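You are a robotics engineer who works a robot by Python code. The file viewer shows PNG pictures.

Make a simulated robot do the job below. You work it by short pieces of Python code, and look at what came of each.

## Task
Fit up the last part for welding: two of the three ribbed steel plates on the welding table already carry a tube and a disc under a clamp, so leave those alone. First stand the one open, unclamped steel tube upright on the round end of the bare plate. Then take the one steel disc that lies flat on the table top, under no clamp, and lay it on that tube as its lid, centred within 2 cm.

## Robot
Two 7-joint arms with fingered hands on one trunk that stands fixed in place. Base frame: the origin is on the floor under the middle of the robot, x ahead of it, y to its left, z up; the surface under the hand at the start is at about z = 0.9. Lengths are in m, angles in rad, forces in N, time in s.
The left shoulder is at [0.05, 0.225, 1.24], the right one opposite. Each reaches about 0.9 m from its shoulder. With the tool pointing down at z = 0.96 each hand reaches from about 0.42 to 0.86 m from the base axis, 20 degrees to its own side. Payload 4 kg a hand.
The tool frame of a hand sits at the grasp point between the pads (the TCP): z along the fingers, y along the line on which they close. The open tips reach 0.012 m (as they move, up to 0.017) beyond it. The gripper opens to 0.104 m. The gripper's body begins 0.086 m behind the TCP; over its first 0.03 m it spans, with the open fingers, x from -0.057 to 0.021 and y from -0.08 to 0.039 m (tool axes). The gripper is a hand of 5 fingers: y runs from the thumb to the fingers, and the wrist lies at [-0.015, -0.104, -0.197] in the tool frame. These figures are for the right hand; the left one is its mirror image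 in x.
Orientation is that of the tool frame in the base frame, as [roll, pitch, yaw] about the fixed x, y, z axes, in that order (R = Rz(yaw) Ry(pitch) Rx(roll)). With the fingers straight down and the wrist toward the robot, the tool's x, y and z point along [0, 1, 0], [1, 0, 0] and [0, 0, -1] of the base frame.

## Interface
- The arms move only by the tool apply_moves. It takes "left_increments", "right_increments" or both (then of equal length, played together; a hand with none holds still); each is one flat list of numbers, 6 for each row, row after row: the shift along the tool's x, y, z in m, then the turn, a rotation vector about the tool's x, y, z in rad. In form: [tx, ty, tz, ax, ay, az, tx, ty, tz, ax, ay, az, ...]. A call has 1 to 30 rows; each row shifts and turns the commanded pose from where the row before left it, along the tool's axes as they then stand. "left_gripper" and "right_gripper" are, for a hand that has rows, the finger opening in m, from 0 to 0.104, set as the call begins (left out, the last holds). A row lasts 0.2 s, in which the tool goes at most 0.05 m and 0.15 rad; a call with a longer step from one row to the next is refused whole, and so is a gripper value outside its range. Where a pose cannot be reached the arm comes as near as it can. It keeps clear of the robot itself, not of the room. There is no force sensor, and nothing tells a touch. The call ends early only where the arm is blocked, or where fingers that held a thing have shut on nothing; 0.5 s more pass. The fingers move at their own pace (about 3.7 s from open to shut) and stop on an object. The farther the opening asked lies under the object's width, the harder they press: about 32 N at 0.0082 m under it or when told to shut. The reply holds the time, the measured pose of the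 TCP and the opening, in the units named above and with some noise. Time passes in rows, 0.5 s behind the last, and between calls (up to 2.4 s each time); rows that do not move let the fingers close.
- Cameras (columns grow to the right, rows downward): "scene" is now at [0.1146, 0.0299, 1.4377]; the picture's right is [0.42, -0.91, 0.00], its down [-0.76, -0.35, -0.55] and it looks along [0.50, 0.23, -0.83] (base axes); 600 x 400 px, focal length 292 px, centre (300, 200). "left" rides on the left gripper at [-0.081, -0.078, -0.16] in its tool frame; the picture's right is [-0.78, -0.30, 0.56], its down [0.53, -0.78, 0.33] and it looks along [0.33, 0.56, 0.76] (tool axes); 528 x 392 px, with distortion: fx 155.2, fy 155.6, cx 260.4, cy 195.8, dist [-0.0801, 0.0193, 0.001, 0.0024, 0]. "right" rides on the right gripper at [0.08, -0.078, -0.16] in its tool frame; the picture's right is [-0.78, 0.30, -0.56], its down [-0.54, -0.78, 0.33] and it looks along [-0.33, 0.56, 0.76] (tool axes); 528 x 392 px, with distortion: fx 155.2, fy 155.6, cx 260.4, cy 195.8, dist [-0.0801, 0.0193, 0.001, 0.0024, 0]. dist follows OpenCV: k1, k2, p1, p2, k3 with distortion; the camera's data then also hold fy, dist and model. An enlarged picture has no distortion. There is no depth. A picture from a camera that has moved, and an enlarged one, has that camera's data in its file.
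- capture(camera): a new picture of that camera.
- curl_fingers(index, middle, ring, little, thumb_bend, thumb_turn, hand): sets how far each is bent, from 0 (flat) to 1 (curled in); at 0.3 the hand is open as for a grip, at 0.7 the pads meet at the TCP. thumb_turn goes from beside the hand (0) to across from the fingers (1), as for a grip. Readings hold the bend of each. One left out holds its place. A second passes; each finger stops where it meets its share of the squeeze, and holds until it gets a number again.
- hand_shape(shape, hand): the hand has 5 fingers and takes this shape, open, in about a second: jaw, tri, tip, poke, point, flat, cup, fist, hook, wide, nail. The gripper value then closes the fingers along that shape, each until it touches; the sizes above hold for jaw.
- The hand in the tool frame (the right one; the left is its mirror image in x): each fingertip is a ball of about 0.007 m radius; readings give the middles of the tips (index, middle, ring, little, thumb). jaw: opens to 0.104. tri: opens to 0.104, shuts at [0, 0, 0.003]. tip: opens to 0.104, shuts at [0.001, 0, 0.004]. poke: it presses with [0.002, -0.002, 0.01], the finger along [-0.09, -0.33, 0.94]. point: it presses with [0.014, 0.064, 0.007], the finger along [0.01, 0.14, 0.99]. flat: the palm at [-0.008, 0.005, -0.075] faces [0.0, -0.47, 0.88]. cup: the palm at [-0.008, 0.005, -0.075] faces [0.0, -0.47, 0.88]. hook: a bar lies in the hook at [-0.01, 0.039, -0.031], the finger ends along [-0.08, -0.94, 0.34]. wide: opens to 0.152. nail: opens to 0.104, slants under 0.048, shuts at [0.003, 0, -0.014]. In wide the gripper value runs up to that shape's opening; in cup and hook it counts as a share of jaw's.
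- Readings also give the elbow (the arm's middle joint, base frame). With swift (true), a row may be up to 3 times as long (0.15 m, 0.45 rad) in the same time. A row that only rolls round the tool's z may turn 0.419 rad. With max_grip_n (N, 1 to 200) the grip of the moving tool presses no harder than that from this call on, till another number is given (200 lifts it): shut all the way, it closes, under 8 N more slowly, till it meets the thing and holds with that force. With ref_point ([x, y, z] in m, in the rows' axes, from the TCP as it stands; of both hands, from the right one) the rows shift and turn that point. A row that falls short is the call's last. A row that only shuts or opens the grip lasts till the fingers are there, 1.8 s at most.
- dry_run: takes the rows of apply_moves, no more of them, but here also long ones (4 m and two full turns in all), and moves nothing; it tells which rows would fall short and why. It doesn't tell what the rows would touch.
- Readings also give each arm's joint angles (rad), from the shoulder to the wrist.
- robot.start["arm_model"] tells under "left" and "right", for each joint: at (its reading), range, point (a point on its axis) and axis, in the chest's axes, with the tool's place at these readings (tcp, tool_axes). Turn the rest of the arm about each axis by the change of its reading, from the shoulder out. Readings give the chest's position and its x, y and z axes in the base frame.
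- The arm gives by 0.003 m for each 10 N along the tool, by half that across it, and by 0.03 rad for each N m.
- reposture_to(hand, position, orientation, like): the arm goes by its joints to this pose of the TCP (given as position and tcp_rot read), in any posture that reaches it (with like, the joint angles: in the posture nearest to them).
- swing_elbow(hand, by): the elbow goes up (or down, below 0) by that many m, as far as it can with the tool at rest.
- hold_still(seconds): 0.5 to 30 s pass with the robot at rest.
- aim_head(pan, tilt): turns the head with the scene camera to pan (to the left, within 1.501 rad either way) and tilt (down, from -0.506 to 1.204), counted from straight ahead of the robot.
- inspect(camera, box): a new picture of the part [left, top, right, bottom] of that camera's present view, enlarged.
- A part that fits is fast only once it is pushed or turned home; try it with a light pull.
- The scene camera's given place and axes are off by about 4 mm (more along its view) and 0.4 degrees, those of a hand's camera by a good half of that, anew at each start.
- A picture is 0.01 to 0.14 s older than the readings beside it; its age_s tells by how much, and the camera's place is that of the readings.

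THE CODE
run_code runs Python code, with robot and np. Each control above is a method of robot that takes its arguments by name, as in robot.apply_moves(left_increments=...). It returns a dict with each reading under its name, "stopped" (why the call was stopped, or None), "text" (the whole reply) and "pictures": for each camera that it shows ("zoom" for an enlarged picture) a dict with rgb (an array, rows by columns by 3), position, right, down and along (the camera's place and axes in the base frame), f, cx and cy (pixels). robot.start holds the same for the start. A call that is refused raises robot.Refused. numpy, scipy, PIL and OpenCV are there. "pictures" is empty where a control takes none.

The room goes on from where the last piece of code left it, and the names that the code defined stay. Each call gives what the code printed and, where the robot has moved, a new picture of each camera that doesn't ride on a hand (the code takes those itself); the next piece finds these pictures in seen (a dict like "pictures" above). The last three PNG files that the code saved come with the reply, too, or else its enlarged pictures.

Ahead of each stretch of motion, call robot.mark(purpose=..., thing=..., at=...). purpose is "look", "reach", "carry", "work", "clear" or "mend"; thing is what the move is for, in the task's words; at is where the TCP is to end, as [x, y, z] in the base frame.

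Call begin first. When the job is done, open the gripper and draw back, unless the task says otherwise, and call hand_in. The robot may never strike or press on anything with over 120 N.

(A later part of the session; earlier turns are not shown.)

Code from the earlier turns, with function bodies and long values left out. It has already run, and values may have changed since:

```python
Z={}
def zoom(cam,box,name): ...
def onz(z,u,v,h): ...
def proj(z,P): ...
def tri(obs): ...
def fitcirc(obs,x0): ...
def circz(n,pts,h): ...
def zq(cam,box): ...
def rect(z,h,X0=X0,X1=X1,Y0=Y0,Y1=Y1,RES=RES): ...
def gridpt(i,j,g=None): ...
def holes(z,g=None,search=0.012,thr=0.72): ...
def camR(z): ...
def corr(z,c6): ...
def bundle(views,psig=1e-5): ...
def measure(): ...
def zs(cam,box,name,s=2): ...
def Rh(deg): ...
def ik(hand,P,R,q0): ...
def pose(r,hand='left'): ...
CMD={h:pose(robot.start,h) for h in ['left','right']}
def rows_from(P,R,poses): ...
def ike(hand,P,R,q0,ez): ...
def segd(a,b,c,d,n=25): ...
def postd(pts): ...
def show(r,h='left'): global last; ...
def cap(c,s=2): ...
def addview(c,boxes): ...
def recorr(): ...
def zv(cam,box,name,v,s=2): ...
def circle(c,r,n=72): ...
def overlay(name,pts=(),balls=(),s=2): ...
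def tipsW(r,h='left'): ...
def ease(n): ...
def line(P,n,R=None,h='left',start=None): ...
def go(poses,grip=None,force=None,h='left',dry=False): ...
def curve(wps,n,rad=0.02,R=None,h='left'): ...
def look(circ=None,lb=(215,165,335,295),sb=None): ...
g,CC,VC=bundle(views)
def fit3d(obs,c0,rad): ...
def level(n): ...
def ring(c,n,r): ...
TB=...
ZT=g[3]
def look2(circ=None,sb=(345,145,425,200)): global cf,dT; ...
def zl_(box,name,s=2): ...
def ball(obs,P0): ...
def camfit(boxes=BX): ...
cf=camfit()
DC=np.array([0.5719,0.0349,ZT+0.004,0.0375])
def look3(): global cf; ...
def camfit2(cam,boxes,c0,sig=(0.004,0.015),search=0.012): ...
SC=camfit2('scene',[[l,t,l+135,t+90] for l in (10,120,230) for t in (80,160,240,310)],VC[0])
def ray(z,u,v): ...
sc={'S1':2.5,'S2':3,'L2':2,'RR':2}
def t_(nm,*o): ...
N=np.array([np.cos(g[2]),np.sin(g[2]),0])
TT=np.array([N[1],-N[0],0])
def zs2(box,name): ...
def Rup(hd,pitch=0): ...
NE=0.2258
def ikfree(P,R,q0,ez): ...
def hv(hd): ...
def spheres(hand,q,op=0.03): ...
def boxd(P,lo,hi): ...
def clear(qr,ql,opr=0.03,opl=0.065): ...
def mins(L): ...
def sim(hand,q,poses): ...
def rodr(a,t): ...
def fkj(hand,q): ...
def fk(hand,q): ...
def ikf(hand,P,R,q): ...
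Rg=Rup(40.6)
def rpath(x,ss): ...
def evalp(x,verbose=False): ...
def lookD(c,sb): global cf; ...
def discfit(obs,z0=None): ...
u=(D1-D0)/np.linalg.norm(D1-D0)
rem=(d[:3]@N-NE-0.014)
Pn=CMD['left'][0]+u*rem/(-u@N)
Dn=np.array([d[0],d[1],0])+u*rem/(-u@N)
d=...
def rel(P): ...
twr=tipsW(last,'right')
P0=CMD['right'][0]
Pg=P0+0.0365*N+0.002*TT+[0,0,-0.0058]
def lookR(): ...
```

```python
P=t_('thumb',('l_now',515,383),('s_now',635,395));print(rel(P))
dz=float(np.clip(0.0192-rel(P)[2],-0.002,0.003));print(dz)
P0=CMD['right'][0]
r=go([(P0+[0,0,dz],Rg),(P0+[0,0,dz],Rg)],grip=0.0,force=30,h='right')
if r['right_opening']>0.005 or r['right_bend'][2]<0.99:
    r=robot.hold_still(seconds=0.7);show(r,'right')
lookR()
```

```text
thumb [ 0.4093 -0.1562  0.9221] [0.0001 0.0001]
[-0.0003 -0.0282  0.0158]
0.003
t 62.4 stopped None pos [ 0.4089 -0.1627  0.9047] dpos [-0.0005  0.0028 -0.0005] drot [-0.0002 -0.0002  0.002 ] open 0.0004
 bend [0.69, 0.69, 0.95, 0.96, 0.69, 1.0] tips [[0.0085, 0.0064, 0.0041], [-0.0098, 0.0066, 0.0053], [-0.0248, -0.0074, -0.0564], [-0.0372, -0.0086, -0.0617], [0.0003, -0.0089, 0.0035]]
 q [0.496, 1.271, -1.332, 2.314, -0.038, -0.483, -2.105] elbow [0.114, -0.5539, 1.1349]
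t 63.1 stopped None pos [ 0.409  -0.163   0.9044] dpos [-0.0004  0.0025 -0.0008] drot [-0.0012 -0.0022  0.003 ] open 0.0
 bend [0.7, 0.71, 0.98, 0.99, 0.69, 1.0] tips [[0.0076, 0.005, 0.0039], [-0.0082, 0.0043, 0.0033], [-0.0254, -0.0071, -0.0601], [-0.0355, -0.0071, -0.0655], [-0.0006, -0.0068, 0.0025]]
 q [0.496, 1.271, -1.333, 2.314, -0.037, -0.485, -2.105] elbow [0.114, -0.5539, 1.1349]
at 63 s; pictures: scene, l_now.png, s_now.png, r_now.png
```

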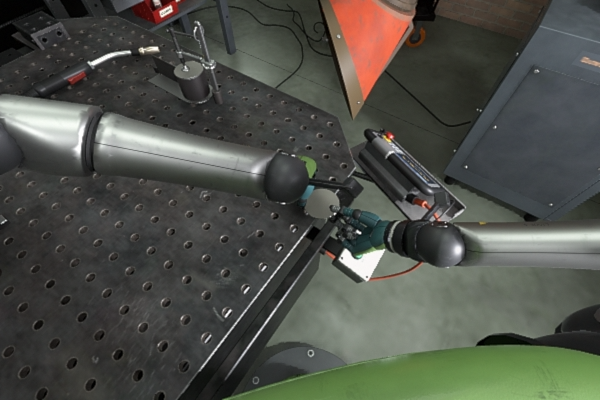

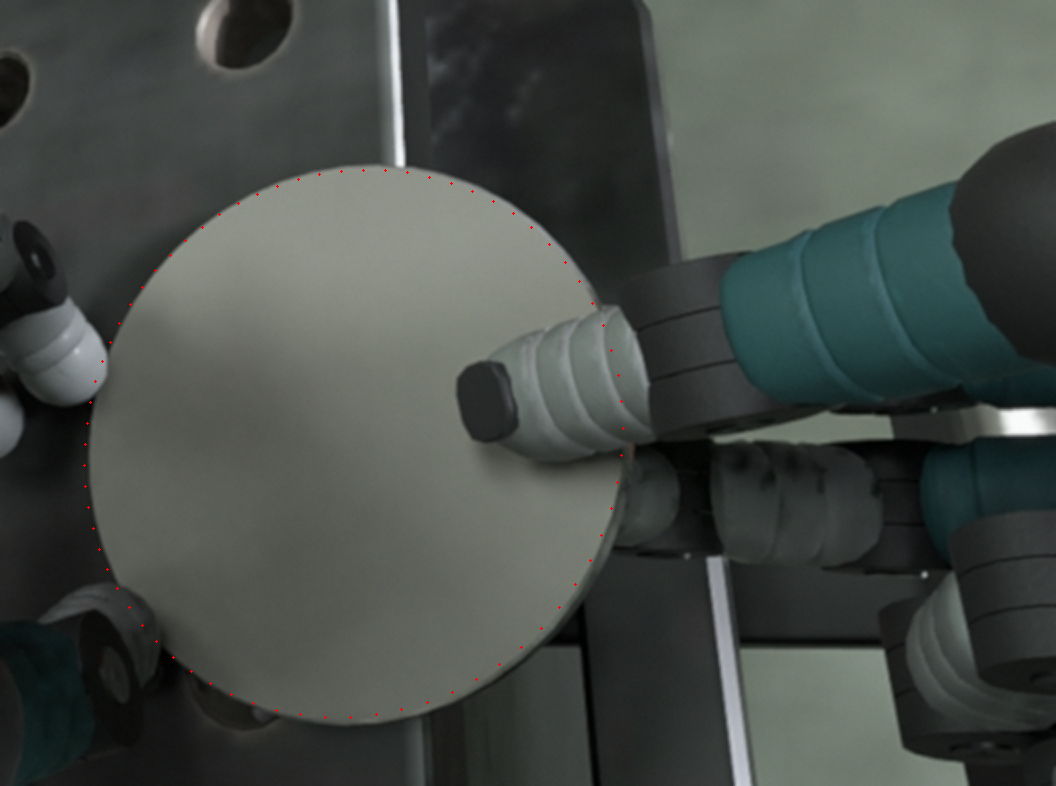

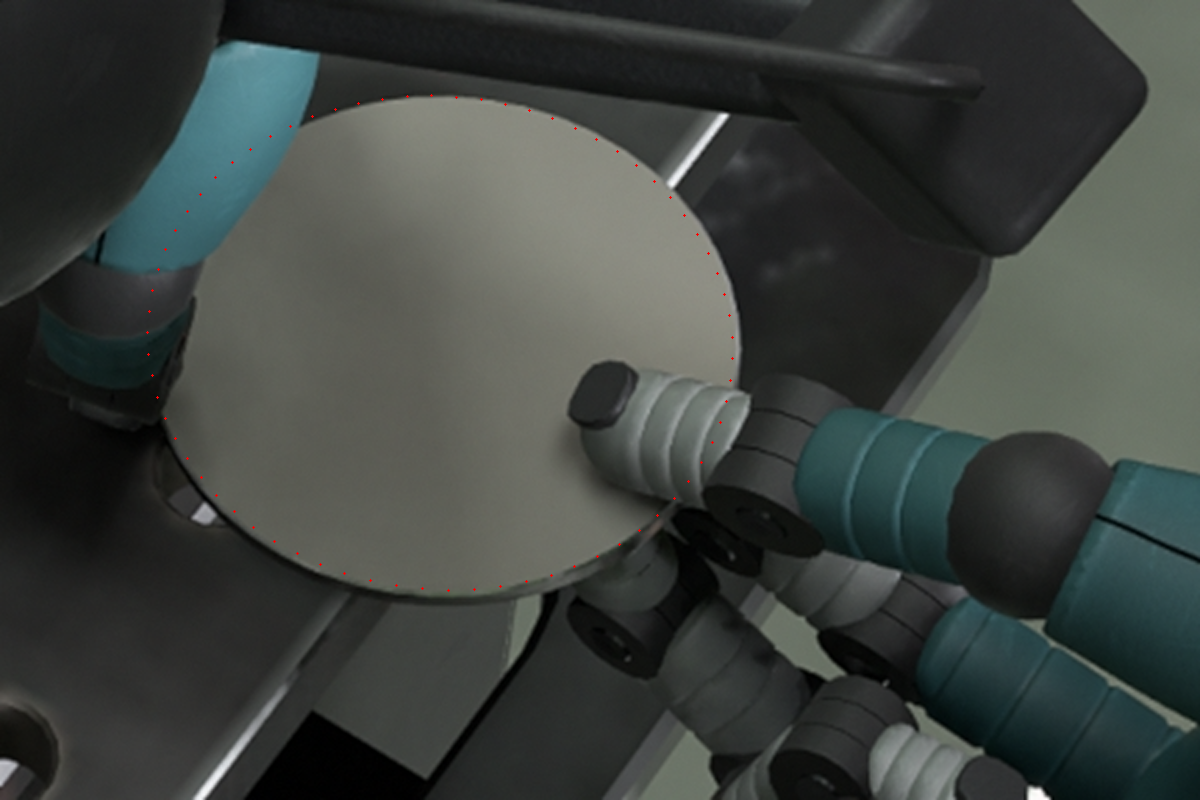

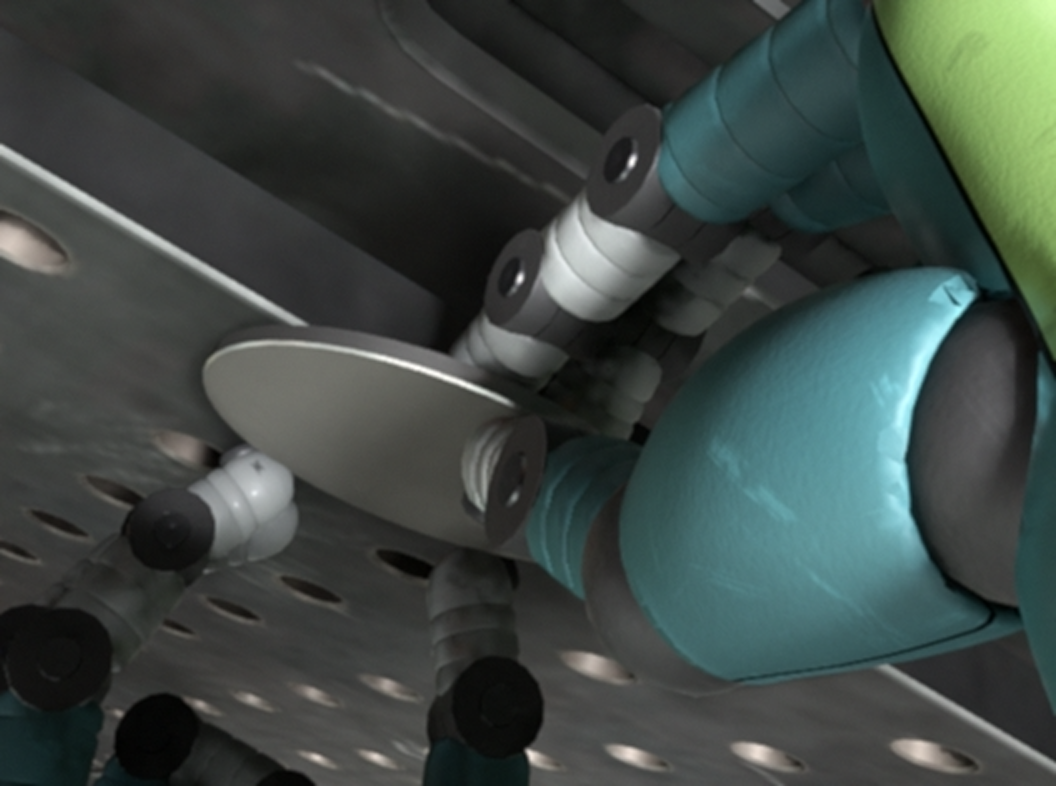

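```python
qr=np.array(last['right_joint angles']);ql=np.array(last['left_joint angles'])
P0=CMD['left'][0];Pk=np.array([0.44,0.33,1.08])
path=curve([P0-0.012*u+[0,0,0.03],(0.47,0.05,1.03),Pk],18,rad=0.08,R=Rh(15))
qs=sim('left',ql,path);print(qs[-1],fk('left',qs[-1])[2][3],mins([clear(qr,q_,0.0,0.04) for q_ in qs]))
rows=np.array(rows_from(*CMD['left'],path)).reshape(-1,6);print(np.linalg.norm(rows[:,:3],axis=1).max())
d_=robot.dry_run(left_increments=rows.ravel().tolist());print(d_['text'])
if d_['text'].startswith('every row is in reach'):
    robot.mark(purpose='clear',thing='steel disc',at=Pk.tolist())
    r=go(path,grip=0.05)
    P0=CMD['right'][0]
    robot.mark(purpose='carry',thing='steel disc',at=(np.array([TB[0],TB[1],0.973])-0.05*hv(48)).tolist())
    r=go(line(P0+[0,0,0.016]+0.002*N,4,h='right'),h='right')
    Z['s_now']=corr(zq('scene',[295,180,367,228]),SC);overlay('s_now',circle(np.array([DC[0],DC[1],ZT+0.0037+0.017])+0.002*N,0.0375))
    Z['r_now']=corr(zq('right',[205,175,305,265]),CC['right']);overlay('r_now')
```

```text
[ 2.0895  1.4077 -1.9858  2.3416  1.0902 -1.3506  1.2442] [0.119  0.5674 1.2702] {'arms': 0.049, 'hood': 0.181, 'table': 0.01, 'low': 0.031, 'trunk': 0.176, 'postL': 0.088}
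0.04235240279206282
every row is in reach
left fingertips at the last pose, as now bent (base frame): [[0.463, 0.326, 1.076], [0.456, 0.342, 1.076], [0.426, 0.352, 1.137], [0.422, 0.362, 1.143], [0.419, 0.325, 1.078]]
t 67.1 stopped None pos [0.4398 0.3306 1.0796] dpos [-0.0002  0.0006 -0.0004] drot [-0.0036 -0.001  -0.0004] open 0.0485
 bend [0.51, 0.51, 0.95, 0.96, 0.51, 1.0] tips [[-0.009, 0.032, 0.0041], [0.0079, 0.0322, 0.0039], [0.0249, -0.0071, -0.0562], [0.036, -0.0074, -0.0621], [0.001, -0.0335, 0.003]]
 q [2.077, 1.415, -1.97, 2.344, 1.087, -1.353, 1.241] elbow [0.1159, 0.5673, 1.2655]
t 68.2 stopped None pos [ 0.4114 -0.1617  0.9211] dpos [ 0.0005  0.0025 -0.0001] drot [-0.0012 -0.0042  0.002 ] open 0.0
 bend [0.7, 0.71, 1.0, 1.0, 0.69, 1.0] tips [[0.0083, 0.0042, 0.0043], [-0.0094, 0.0063, 0.0039], [-0.0253, -0.0037, -0.0663], [-0.0369, -0.0064, -0.0703], [-0.0006, -0.0068, 0.0025]]
 q [0.545, 1.292, -1.339, 2.351, 0.035, -0.506, -2.142] elbow [0.1136, -0.5564, 1.1446]
at 68 s; pictures: scene, s_now.png, r_now.png
```

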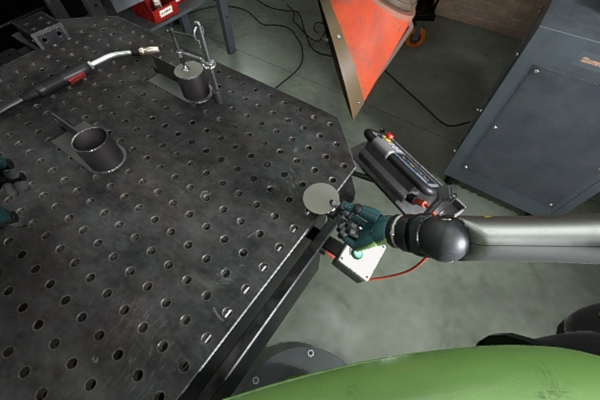

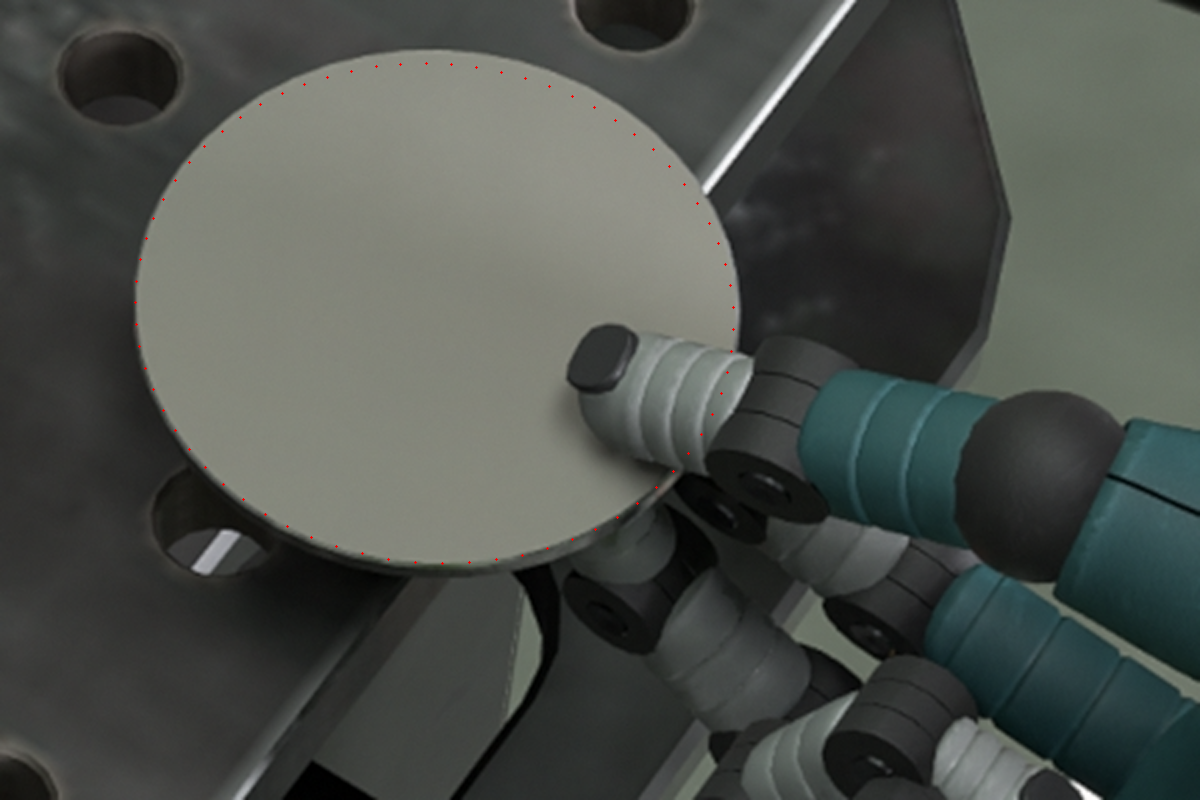

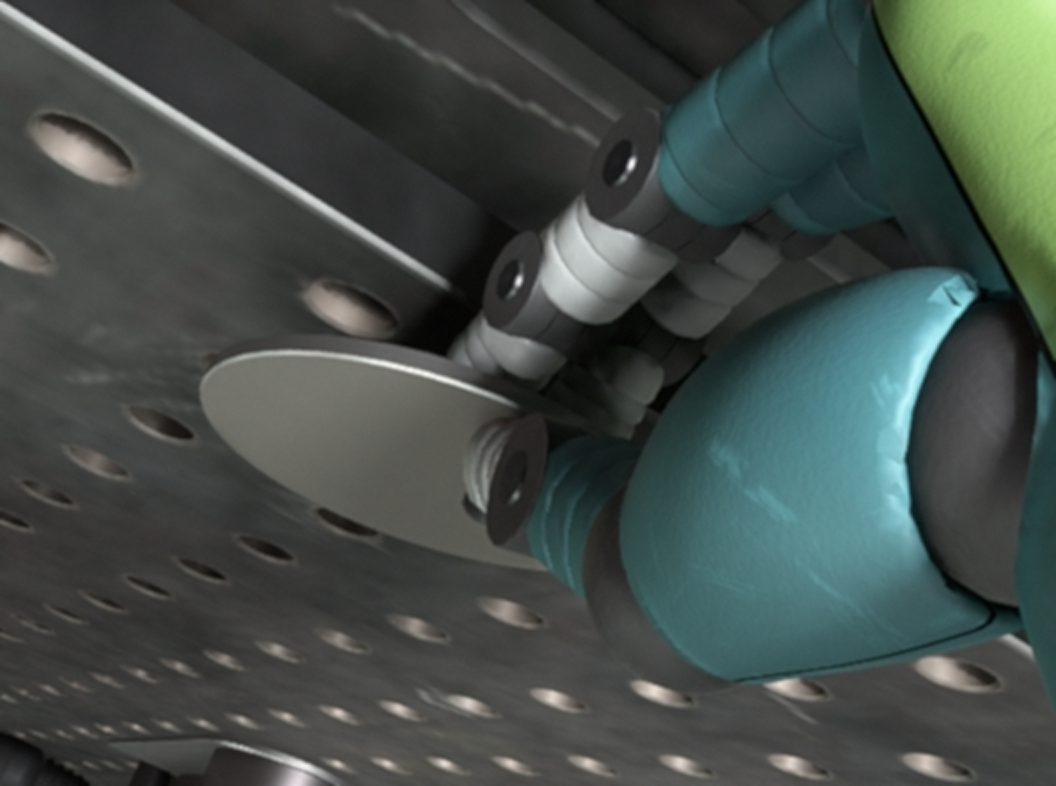

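```python
qr=np.array(last['right_joint angles']);ql=np.array(last['left_joint angles'])
HT=48;H=hv(HT);HR=np.array([H[1],-H[0],0]);RT=Rup(HT)
P0=CMD['right'][0]
Ph=np.array([TB[0],TB[1],0.988])-(0.031+0.029)*H+0.005*HR
path=curve([P0+0.012*N+[0,0,0.062],(P0+Ph)/2+[0,0,0.045],Ph],24,rad=0.04,R=RT,h='right')
qs=sim('right',qr,path);print(qs[-1],fk('right',qs[-1])[2][3],mins([clear(q_,ql,0.0,0.05) for q_ in qs]),np.max(qs,0),np.min(qs,0))
print([round(clear(q_,ql,0.0,0.05)['table'],3) for q_ in qs[:10]])
rows=np.array(rows_from(*CMD['right'],path)).reshape(-1,6);print(np.linalg.norm(rows[:,:3],axis=1).max())
d_=robot.dry_run(right_increments=rows.ravel().tolist());print(d_['text'])
cf=camfit()
def lookT(extra=None):
    c_=circle(TB[:3],0.0381) if extra is None else np.vstack([circle(TB[:3],0.0381),extra])
    Z['l_now']=corr(zq('left',LB),cf);overlay('l_now',c_)
    Z['s_now']=corr(zq('scene',[55,108,145,178]),SC);overlay('s_now',c_)
    Z['r_now']=corr(zq('right',[200,165,305,265]),CC['right']);overlay('r_now')
pL=corr(robot.capture(camera='left')['pictures']['left'],cf);uv=proj(pL,TB[:3]-0.02*H);print(uv)
LB=[int(uv[0]-42),int(uv[1]-30),int(uv[0]+42),int(uv[1]+34)]
if d_['text'].startswith('every row is in reach'):
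    r=go(path,h='right');lookT()
```

```text
[ 1.1364 -0.1126 -1.3947  1.1399  0.6419 -0.7429 -2.5729] [ 0.365  -0.1662  1.0977] {'arms': 0.12, 'hood': 0.116, 'table': 0.013, 'low': 0.05, 'trunk': 0.137, 'postL': 0.088} [ 1.1364  1.3253 -1.3343  2.439   0.6419 -0.5038 -2.1424] [ 0.5474 -0.1126 -1.3947  1.1399  0.0377 -0.971  -2.5729]
[np.float64(0.013), np.float64(0.017), np.float64(0.025), np.float64(0.029), np.float64(0.034), np.float64(0.037), np.float64(0.039), np.float64(0.041), np.float64(0.043), np.float64(0.045)]
0.035052819978687165
every row is in reach
right fingertips at the last pose, as now bent (base frame): [[0.649, 0.273, 0.984], [0.635, 0.283, 0.982], [0.577, 0.243, 0.992], [0.566, 0.248, 0.994], [0.641, 0.276, 0.995]]
158 holes [ 0.0003 -0.0003 -0.0008 -0.0026  0.0017  0.0008] med mm 0.151
[288.2844 136.842 ]
t 73.4 stopped None pos [0.6411 0.275  0.9888] dpos [0.     0.0019 0.0008] drot [-0.0002  0.003   0.001 ] open 0.0
 bend [0.71, 0.7, 1.0, 1.0, 0.69, 1.0] tips [[0.009, 0.0032, 0.0029], [-0.0083, 0.0057, 0.0039], [-0.0253, -0.0037, -0.0663], [-0.0369, -0.0064, -0.0703], [-0.0006, -0.0068, 0.0025]]
 q [1.229, -0.108, -1.532, 1.138, 0.696, -0.688, -2.452] elbow [0.3772, -0.1684, 1.1231]
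at 73 s; pictures: scene, l_now.png, s_now.png, r_now.png
```

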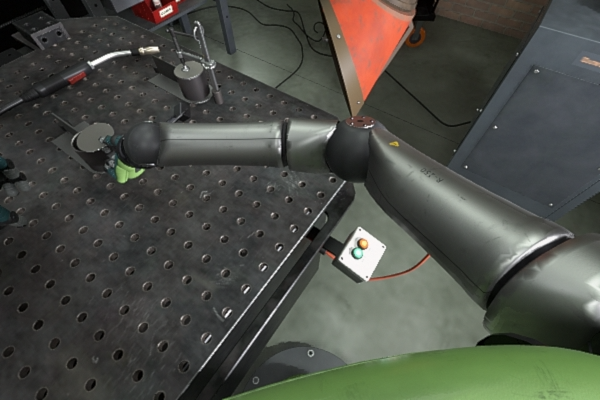

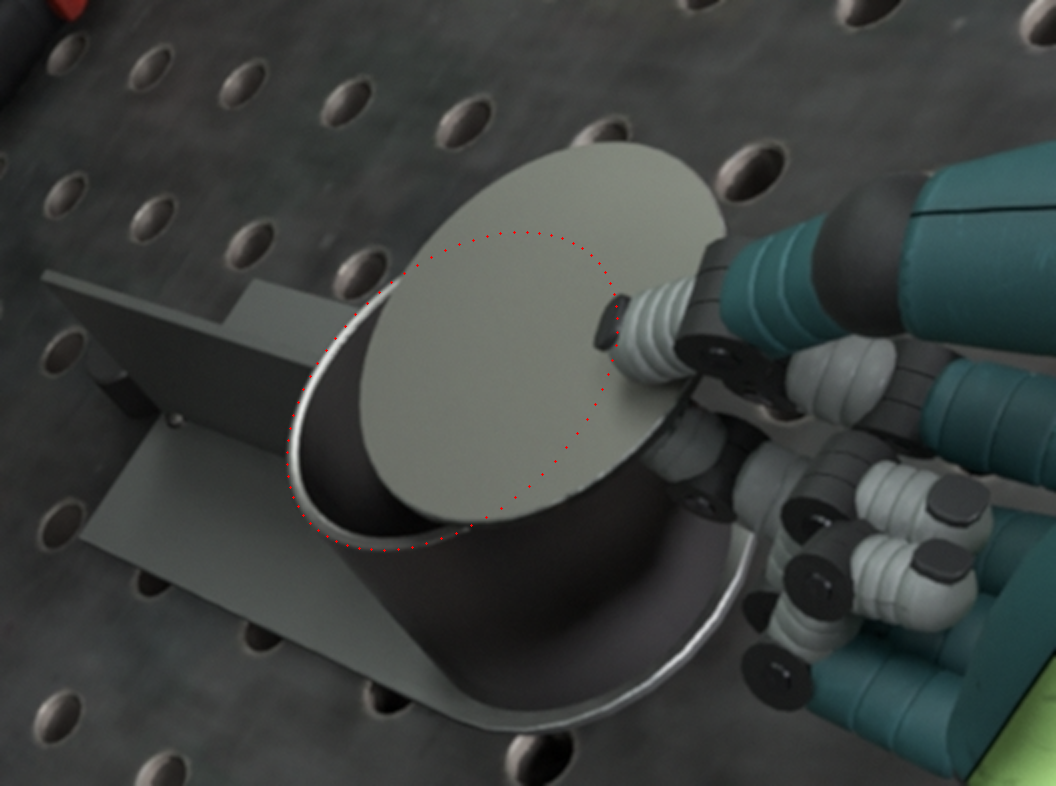

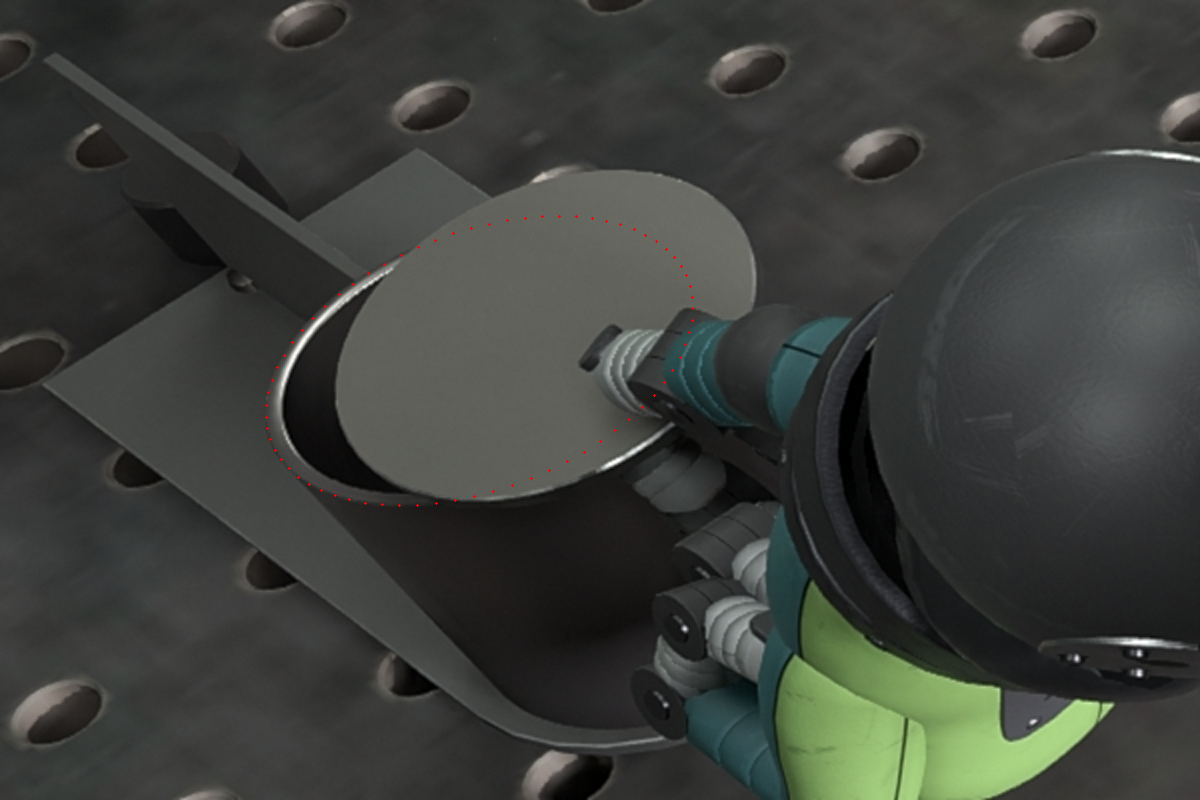

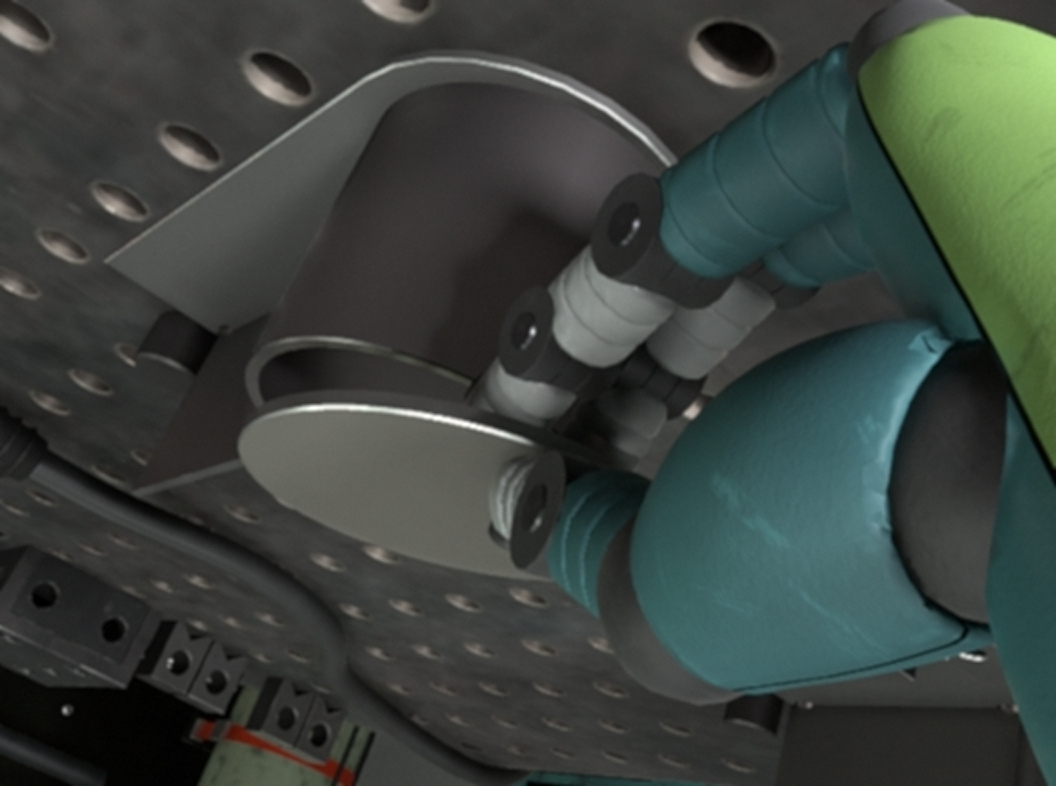

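```python
RB=[[l,t,l+110,t+80] for l in (20,110,200,290) for t in (10,70,130)]
def rfit():
    global cr
    cr=camfit2('right',RB,CC['right'],search=0.016);Z['r_now']=corr(zq('right',[200,165,305,265]),cr)
rfit()
def relT(P): P=P-TB[:3];return np.array([P@HR,P@H,P[2]])
ct,nt=fit3d([(Z['l_now'],[(289,460),(310,378),(370,302),(320,530),(385,550),(440,541)],0,None),(Z['s_now'],[(270,415),(300,335),(370,275),(310,484),(380,505)],0,None),(Z['r_now'],[(245,378),(262,348),(310,335),(380,343),(450,364)],0,None)],TB[:3],0.0381)
print('tube',relT(ct))
c,n=fit3d([(Z['l_now'],[(360,390),(385,305),(450,213),(540,158),(620,141),(690,168),(724,225),(385,480),(440,515),(500,518),(570,494),(640,442)],0,None),
 (Z['s_now'],[(336,390),(360,310),(430,235),(520,186),(620,169),(700,190),(752,262),(365,462),(430,496),(510,496),(600,467)],0,None),
 (Z['r_now'],[(241,445),(270,415),(340,408),(420,417),(500,437),(270,492),(340,532),(430,563),(510,577)],0,None)],TB[:3]+[0,0,0.02],0.0375)
print('disc',relT(c),'n',n@HR,n@H)
P=t_('thumb',('l_now',655,335),('s_now',637,372),('r_now',532,500));print(relT(P))
for k in ('l_now','s_now','r_now'): overlay(k,np.vstack([circle(TB[:3],0.0381),ring(c,n,0.0375)]))
```

```text
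right 50 holes [ 0.006   0.0031 -0.0008 -0.0019  0.0009 -0.0003] med mm 0.093
centre [0.6772 0.3203 0.9753] normal [-0.0067 -0.0067  1.    ] tilt 0.5 err 0.0003
tube [ 0.0002 -0.0007 -0.    ]
centre [0.6565 0.2954 0.9964] normal [-0.1053  0.0672  0.9922] tilt 7.2 err 0.0008
disc [ 0.0015 -0.0331  0.0211] n -0.12320761181627551 -0.020546036266431263
thumb [0.6364 0.2745 1.0002] [0.0009 0.001  0.0006]
[ 0.0006 -0.0621  0.0249]
at 73 s; pictures: l_now.png, s_now.png, r_now.png
```

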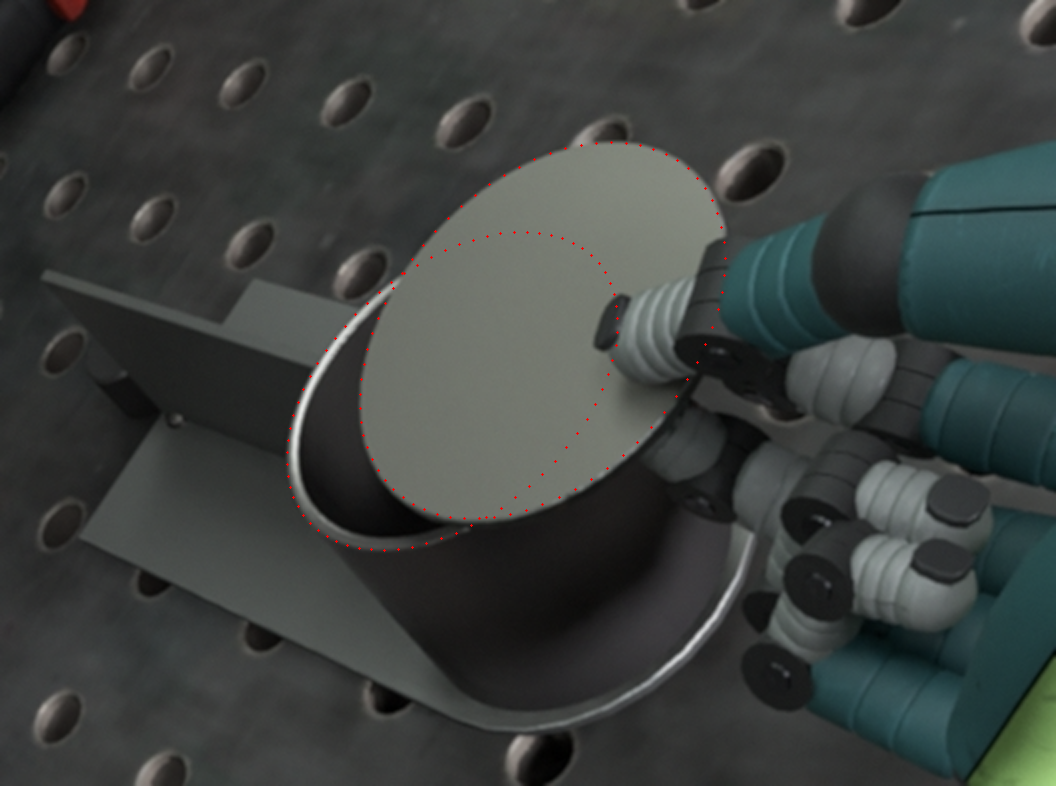

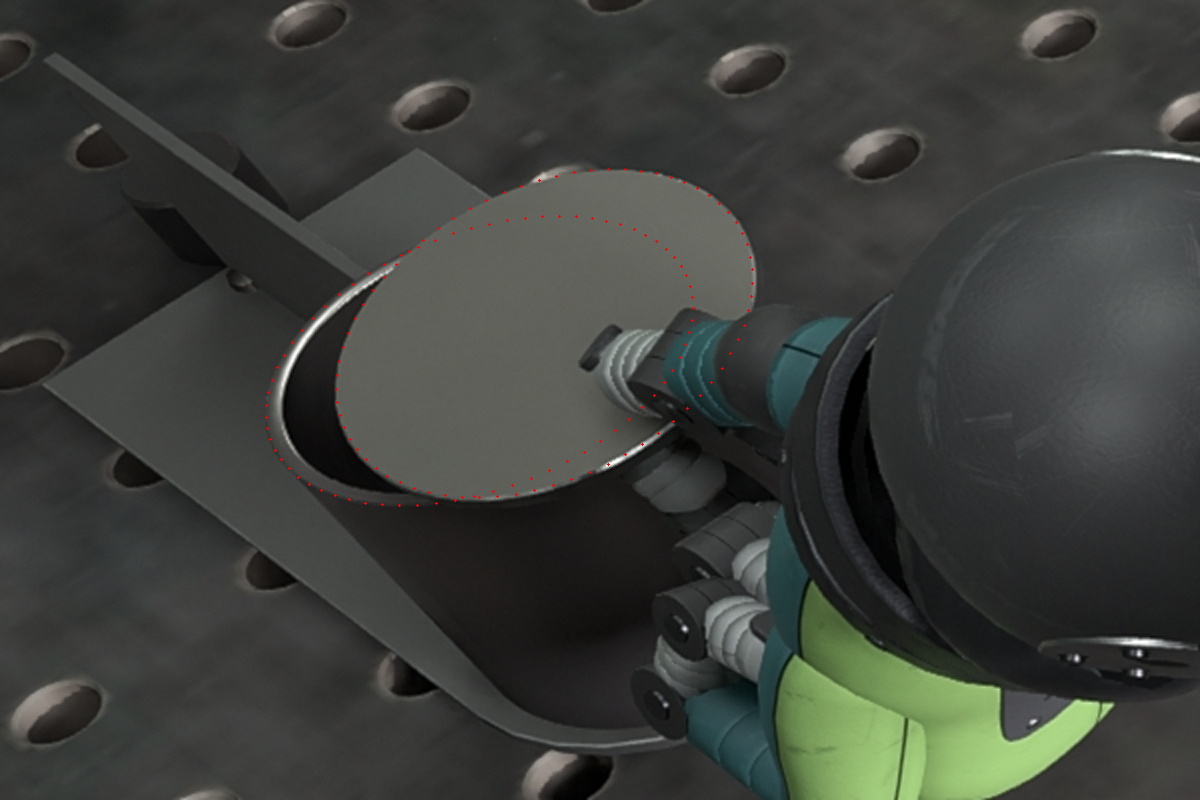

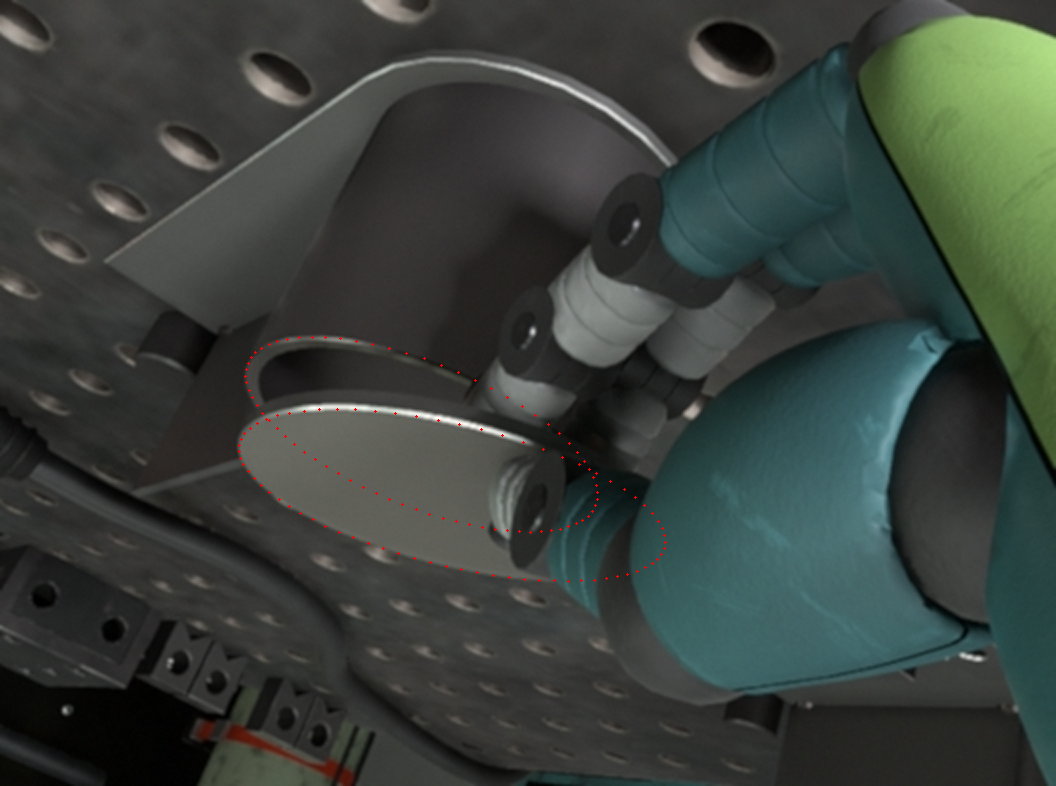

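```python
TB[:3]=ct
L=level(n);P0,Ra=CMD['right']
c_cmd=P0+Ra@np.array([0.0005,-0.003,0.0315])
shift=(TB[:3]-0.0225*H+[0,0,0.0045])-c
Pset=c_cmd+shift+L@(P0-c_cmd);RS=L@Ra;print(shift,Pset-P0)
robot.mark(purpose='carry',thing='steel disc',at=Pset.tolist())
path=curve([Pset+[0,0,0.007],Pset],8,rad=0.006,R=RS,h='right')
go(path,h='right',dry=True)
r=go(path,h='right');lookT(circle(c+shift,0.0375));rfit();overlay('r_now',np.vstack([circle(TB[:3],0.0381),circle(c+shift,0.0375)]))
```

```text
[ 0.0056  0.0082 -0.0166] [ 0.0054  0.0084 -0.0159]
every row is in reach
right fingertips at the last pose, as now bent (base frame): [[0.654, 0.28, 0.968], [0.641, 0.292, 0.967], [0.583, 0.251, 0.981], [0.572, 0.256, 0.984], [0.647, 0.284, 0.979]]
t 75.3 stopped None pos [0.6465 0.2829 0.9716] dpos [ 0.0001  0.0014 -0.0005] drot [-0.002  -0.0042 -0.0056] open 0.0
 bend [0.71, 0.7, 1.0, 1.0, 0.69, 1.0] tips [[0.0086, 0.0037, 0.0037], [-0.0088, 0.0064, 0.0038], [-0.0253, -0.0037, -0.0663], [-0.0369, -0.0064, -0.0703], [-0.0006, -0.0068, 0.0025]]
 q [1.211, -0.138, -1.517, 1.035, 0.869, -0.613, -2.555] elbow [0.373, -0.1554, 1.1199]
right 42 holes [ 0.0075  0.0025 -0.0002 -0.      0.0006  0.0012] med mm 0.088
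at 75 s; pictures: scene, l_now.png, s_now.png, r_now.png
```

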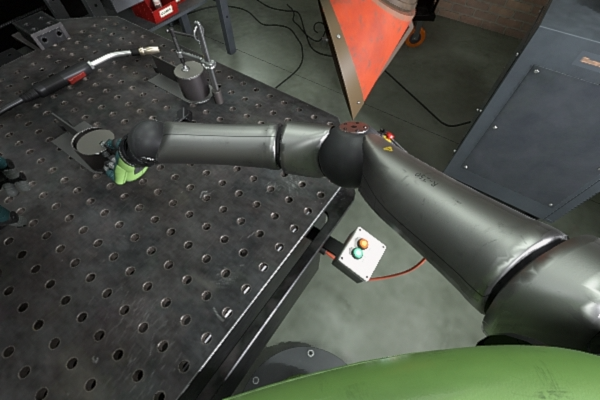

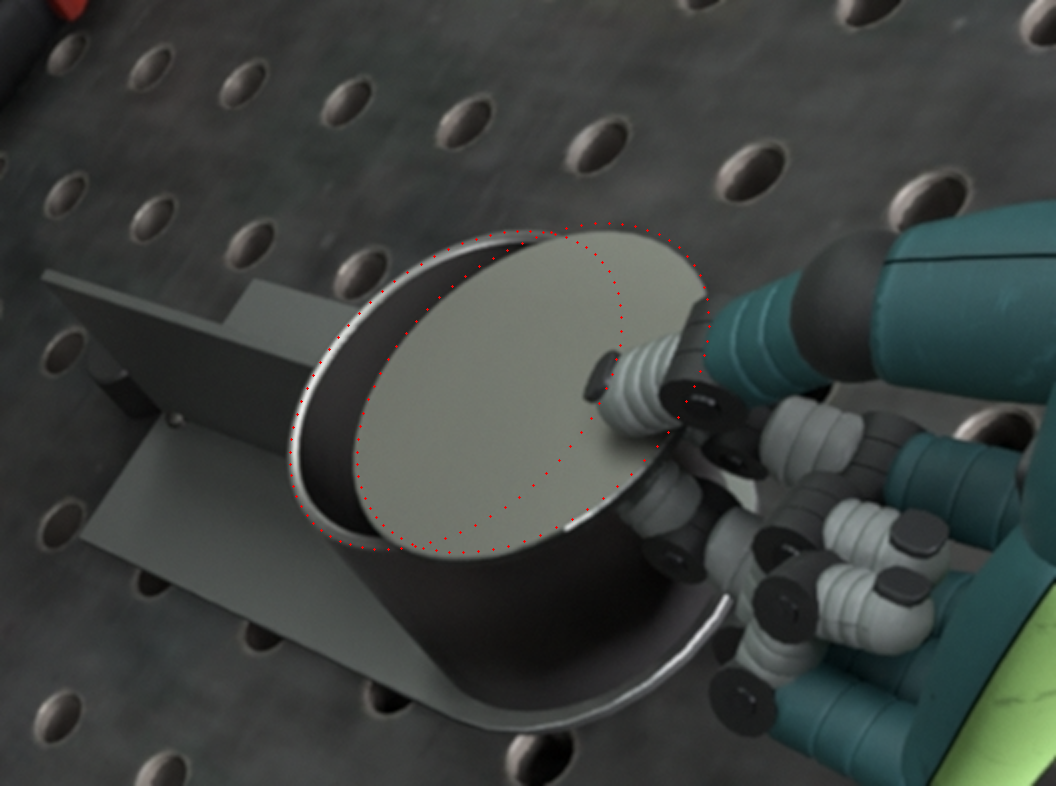

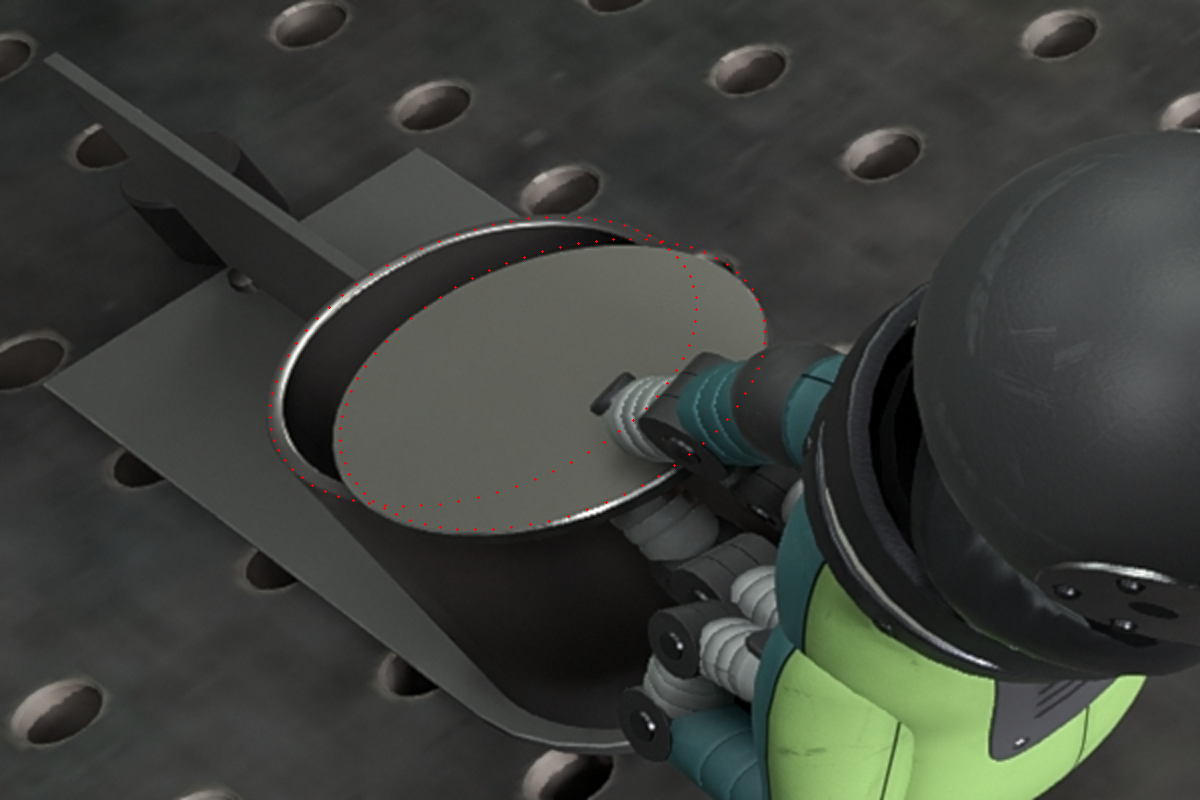

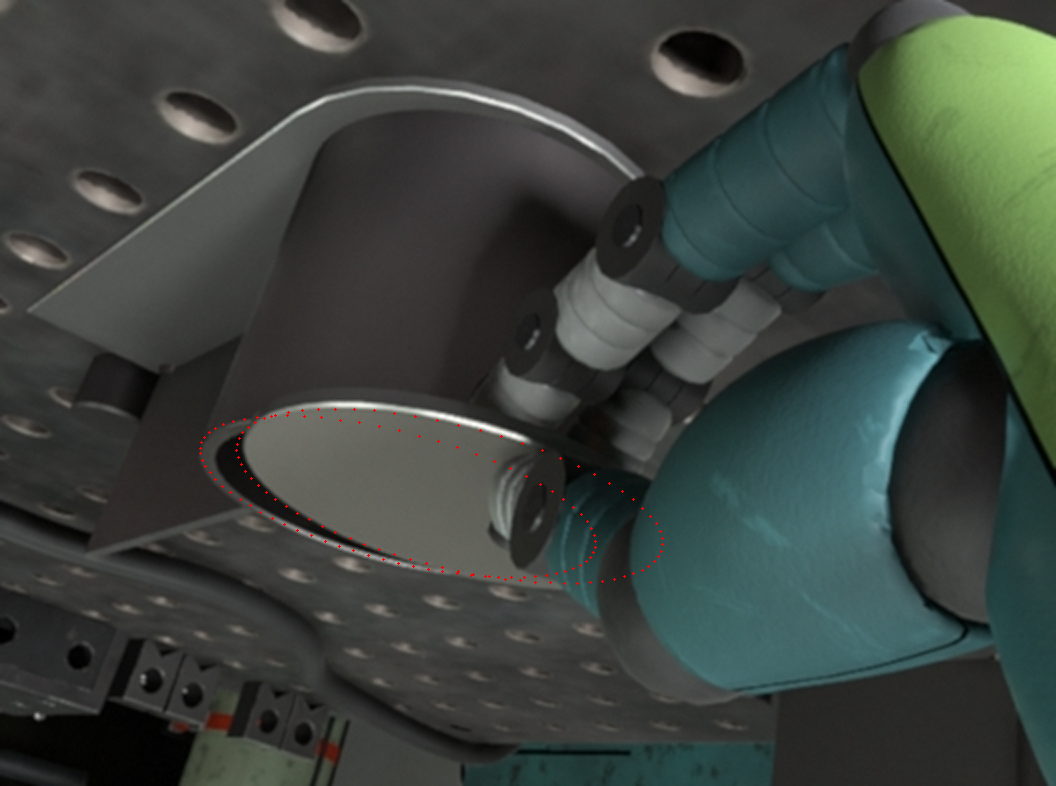

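```python
robot.mark(purpose='clear',thing='steel disc',at=(CMD['right'][0]-0.024*H).tolist())
r=go([CMD['right']],grip=0.02,h='right');lookT(circle(c+shift,0.0375));rfit();overlay('r_now',np.vstack([circle(TB[:3],0.0381),circle(c+shift,0.0375)]))
```

```text
t 76.8 stopped None pos [0.6466 0.2826 0.9717] dpos [ 0.0002  0.0011 -0.0004] drot [-0.0019 -0.0032 -0.0046] open 0.0218
 bend [0.63, 0.63, 0.96, 0.98, 0.61, 1.0] tips [[0.009, 0.0166, 0.0045], [-0.0088, 0.0175, 0.004], [-0.0242, -0.0071, -0.057], [-0.0369, -0.0078, -0.0641], [0.0007, -0.0175, 0.0032]]
 q [1.211, -0.138, -1.517, 1.037, 0.867, -0.613, -2.553] elbow [0.373, -0.1554, 1.1199]
right 43 holes [ 0.0074  0.0024 -0.0004  0.0001  0.0012  0.001 ] med mm 0.096
at 77 s; pictures: scene, l_now.png, s_now.png, r_now.png
```

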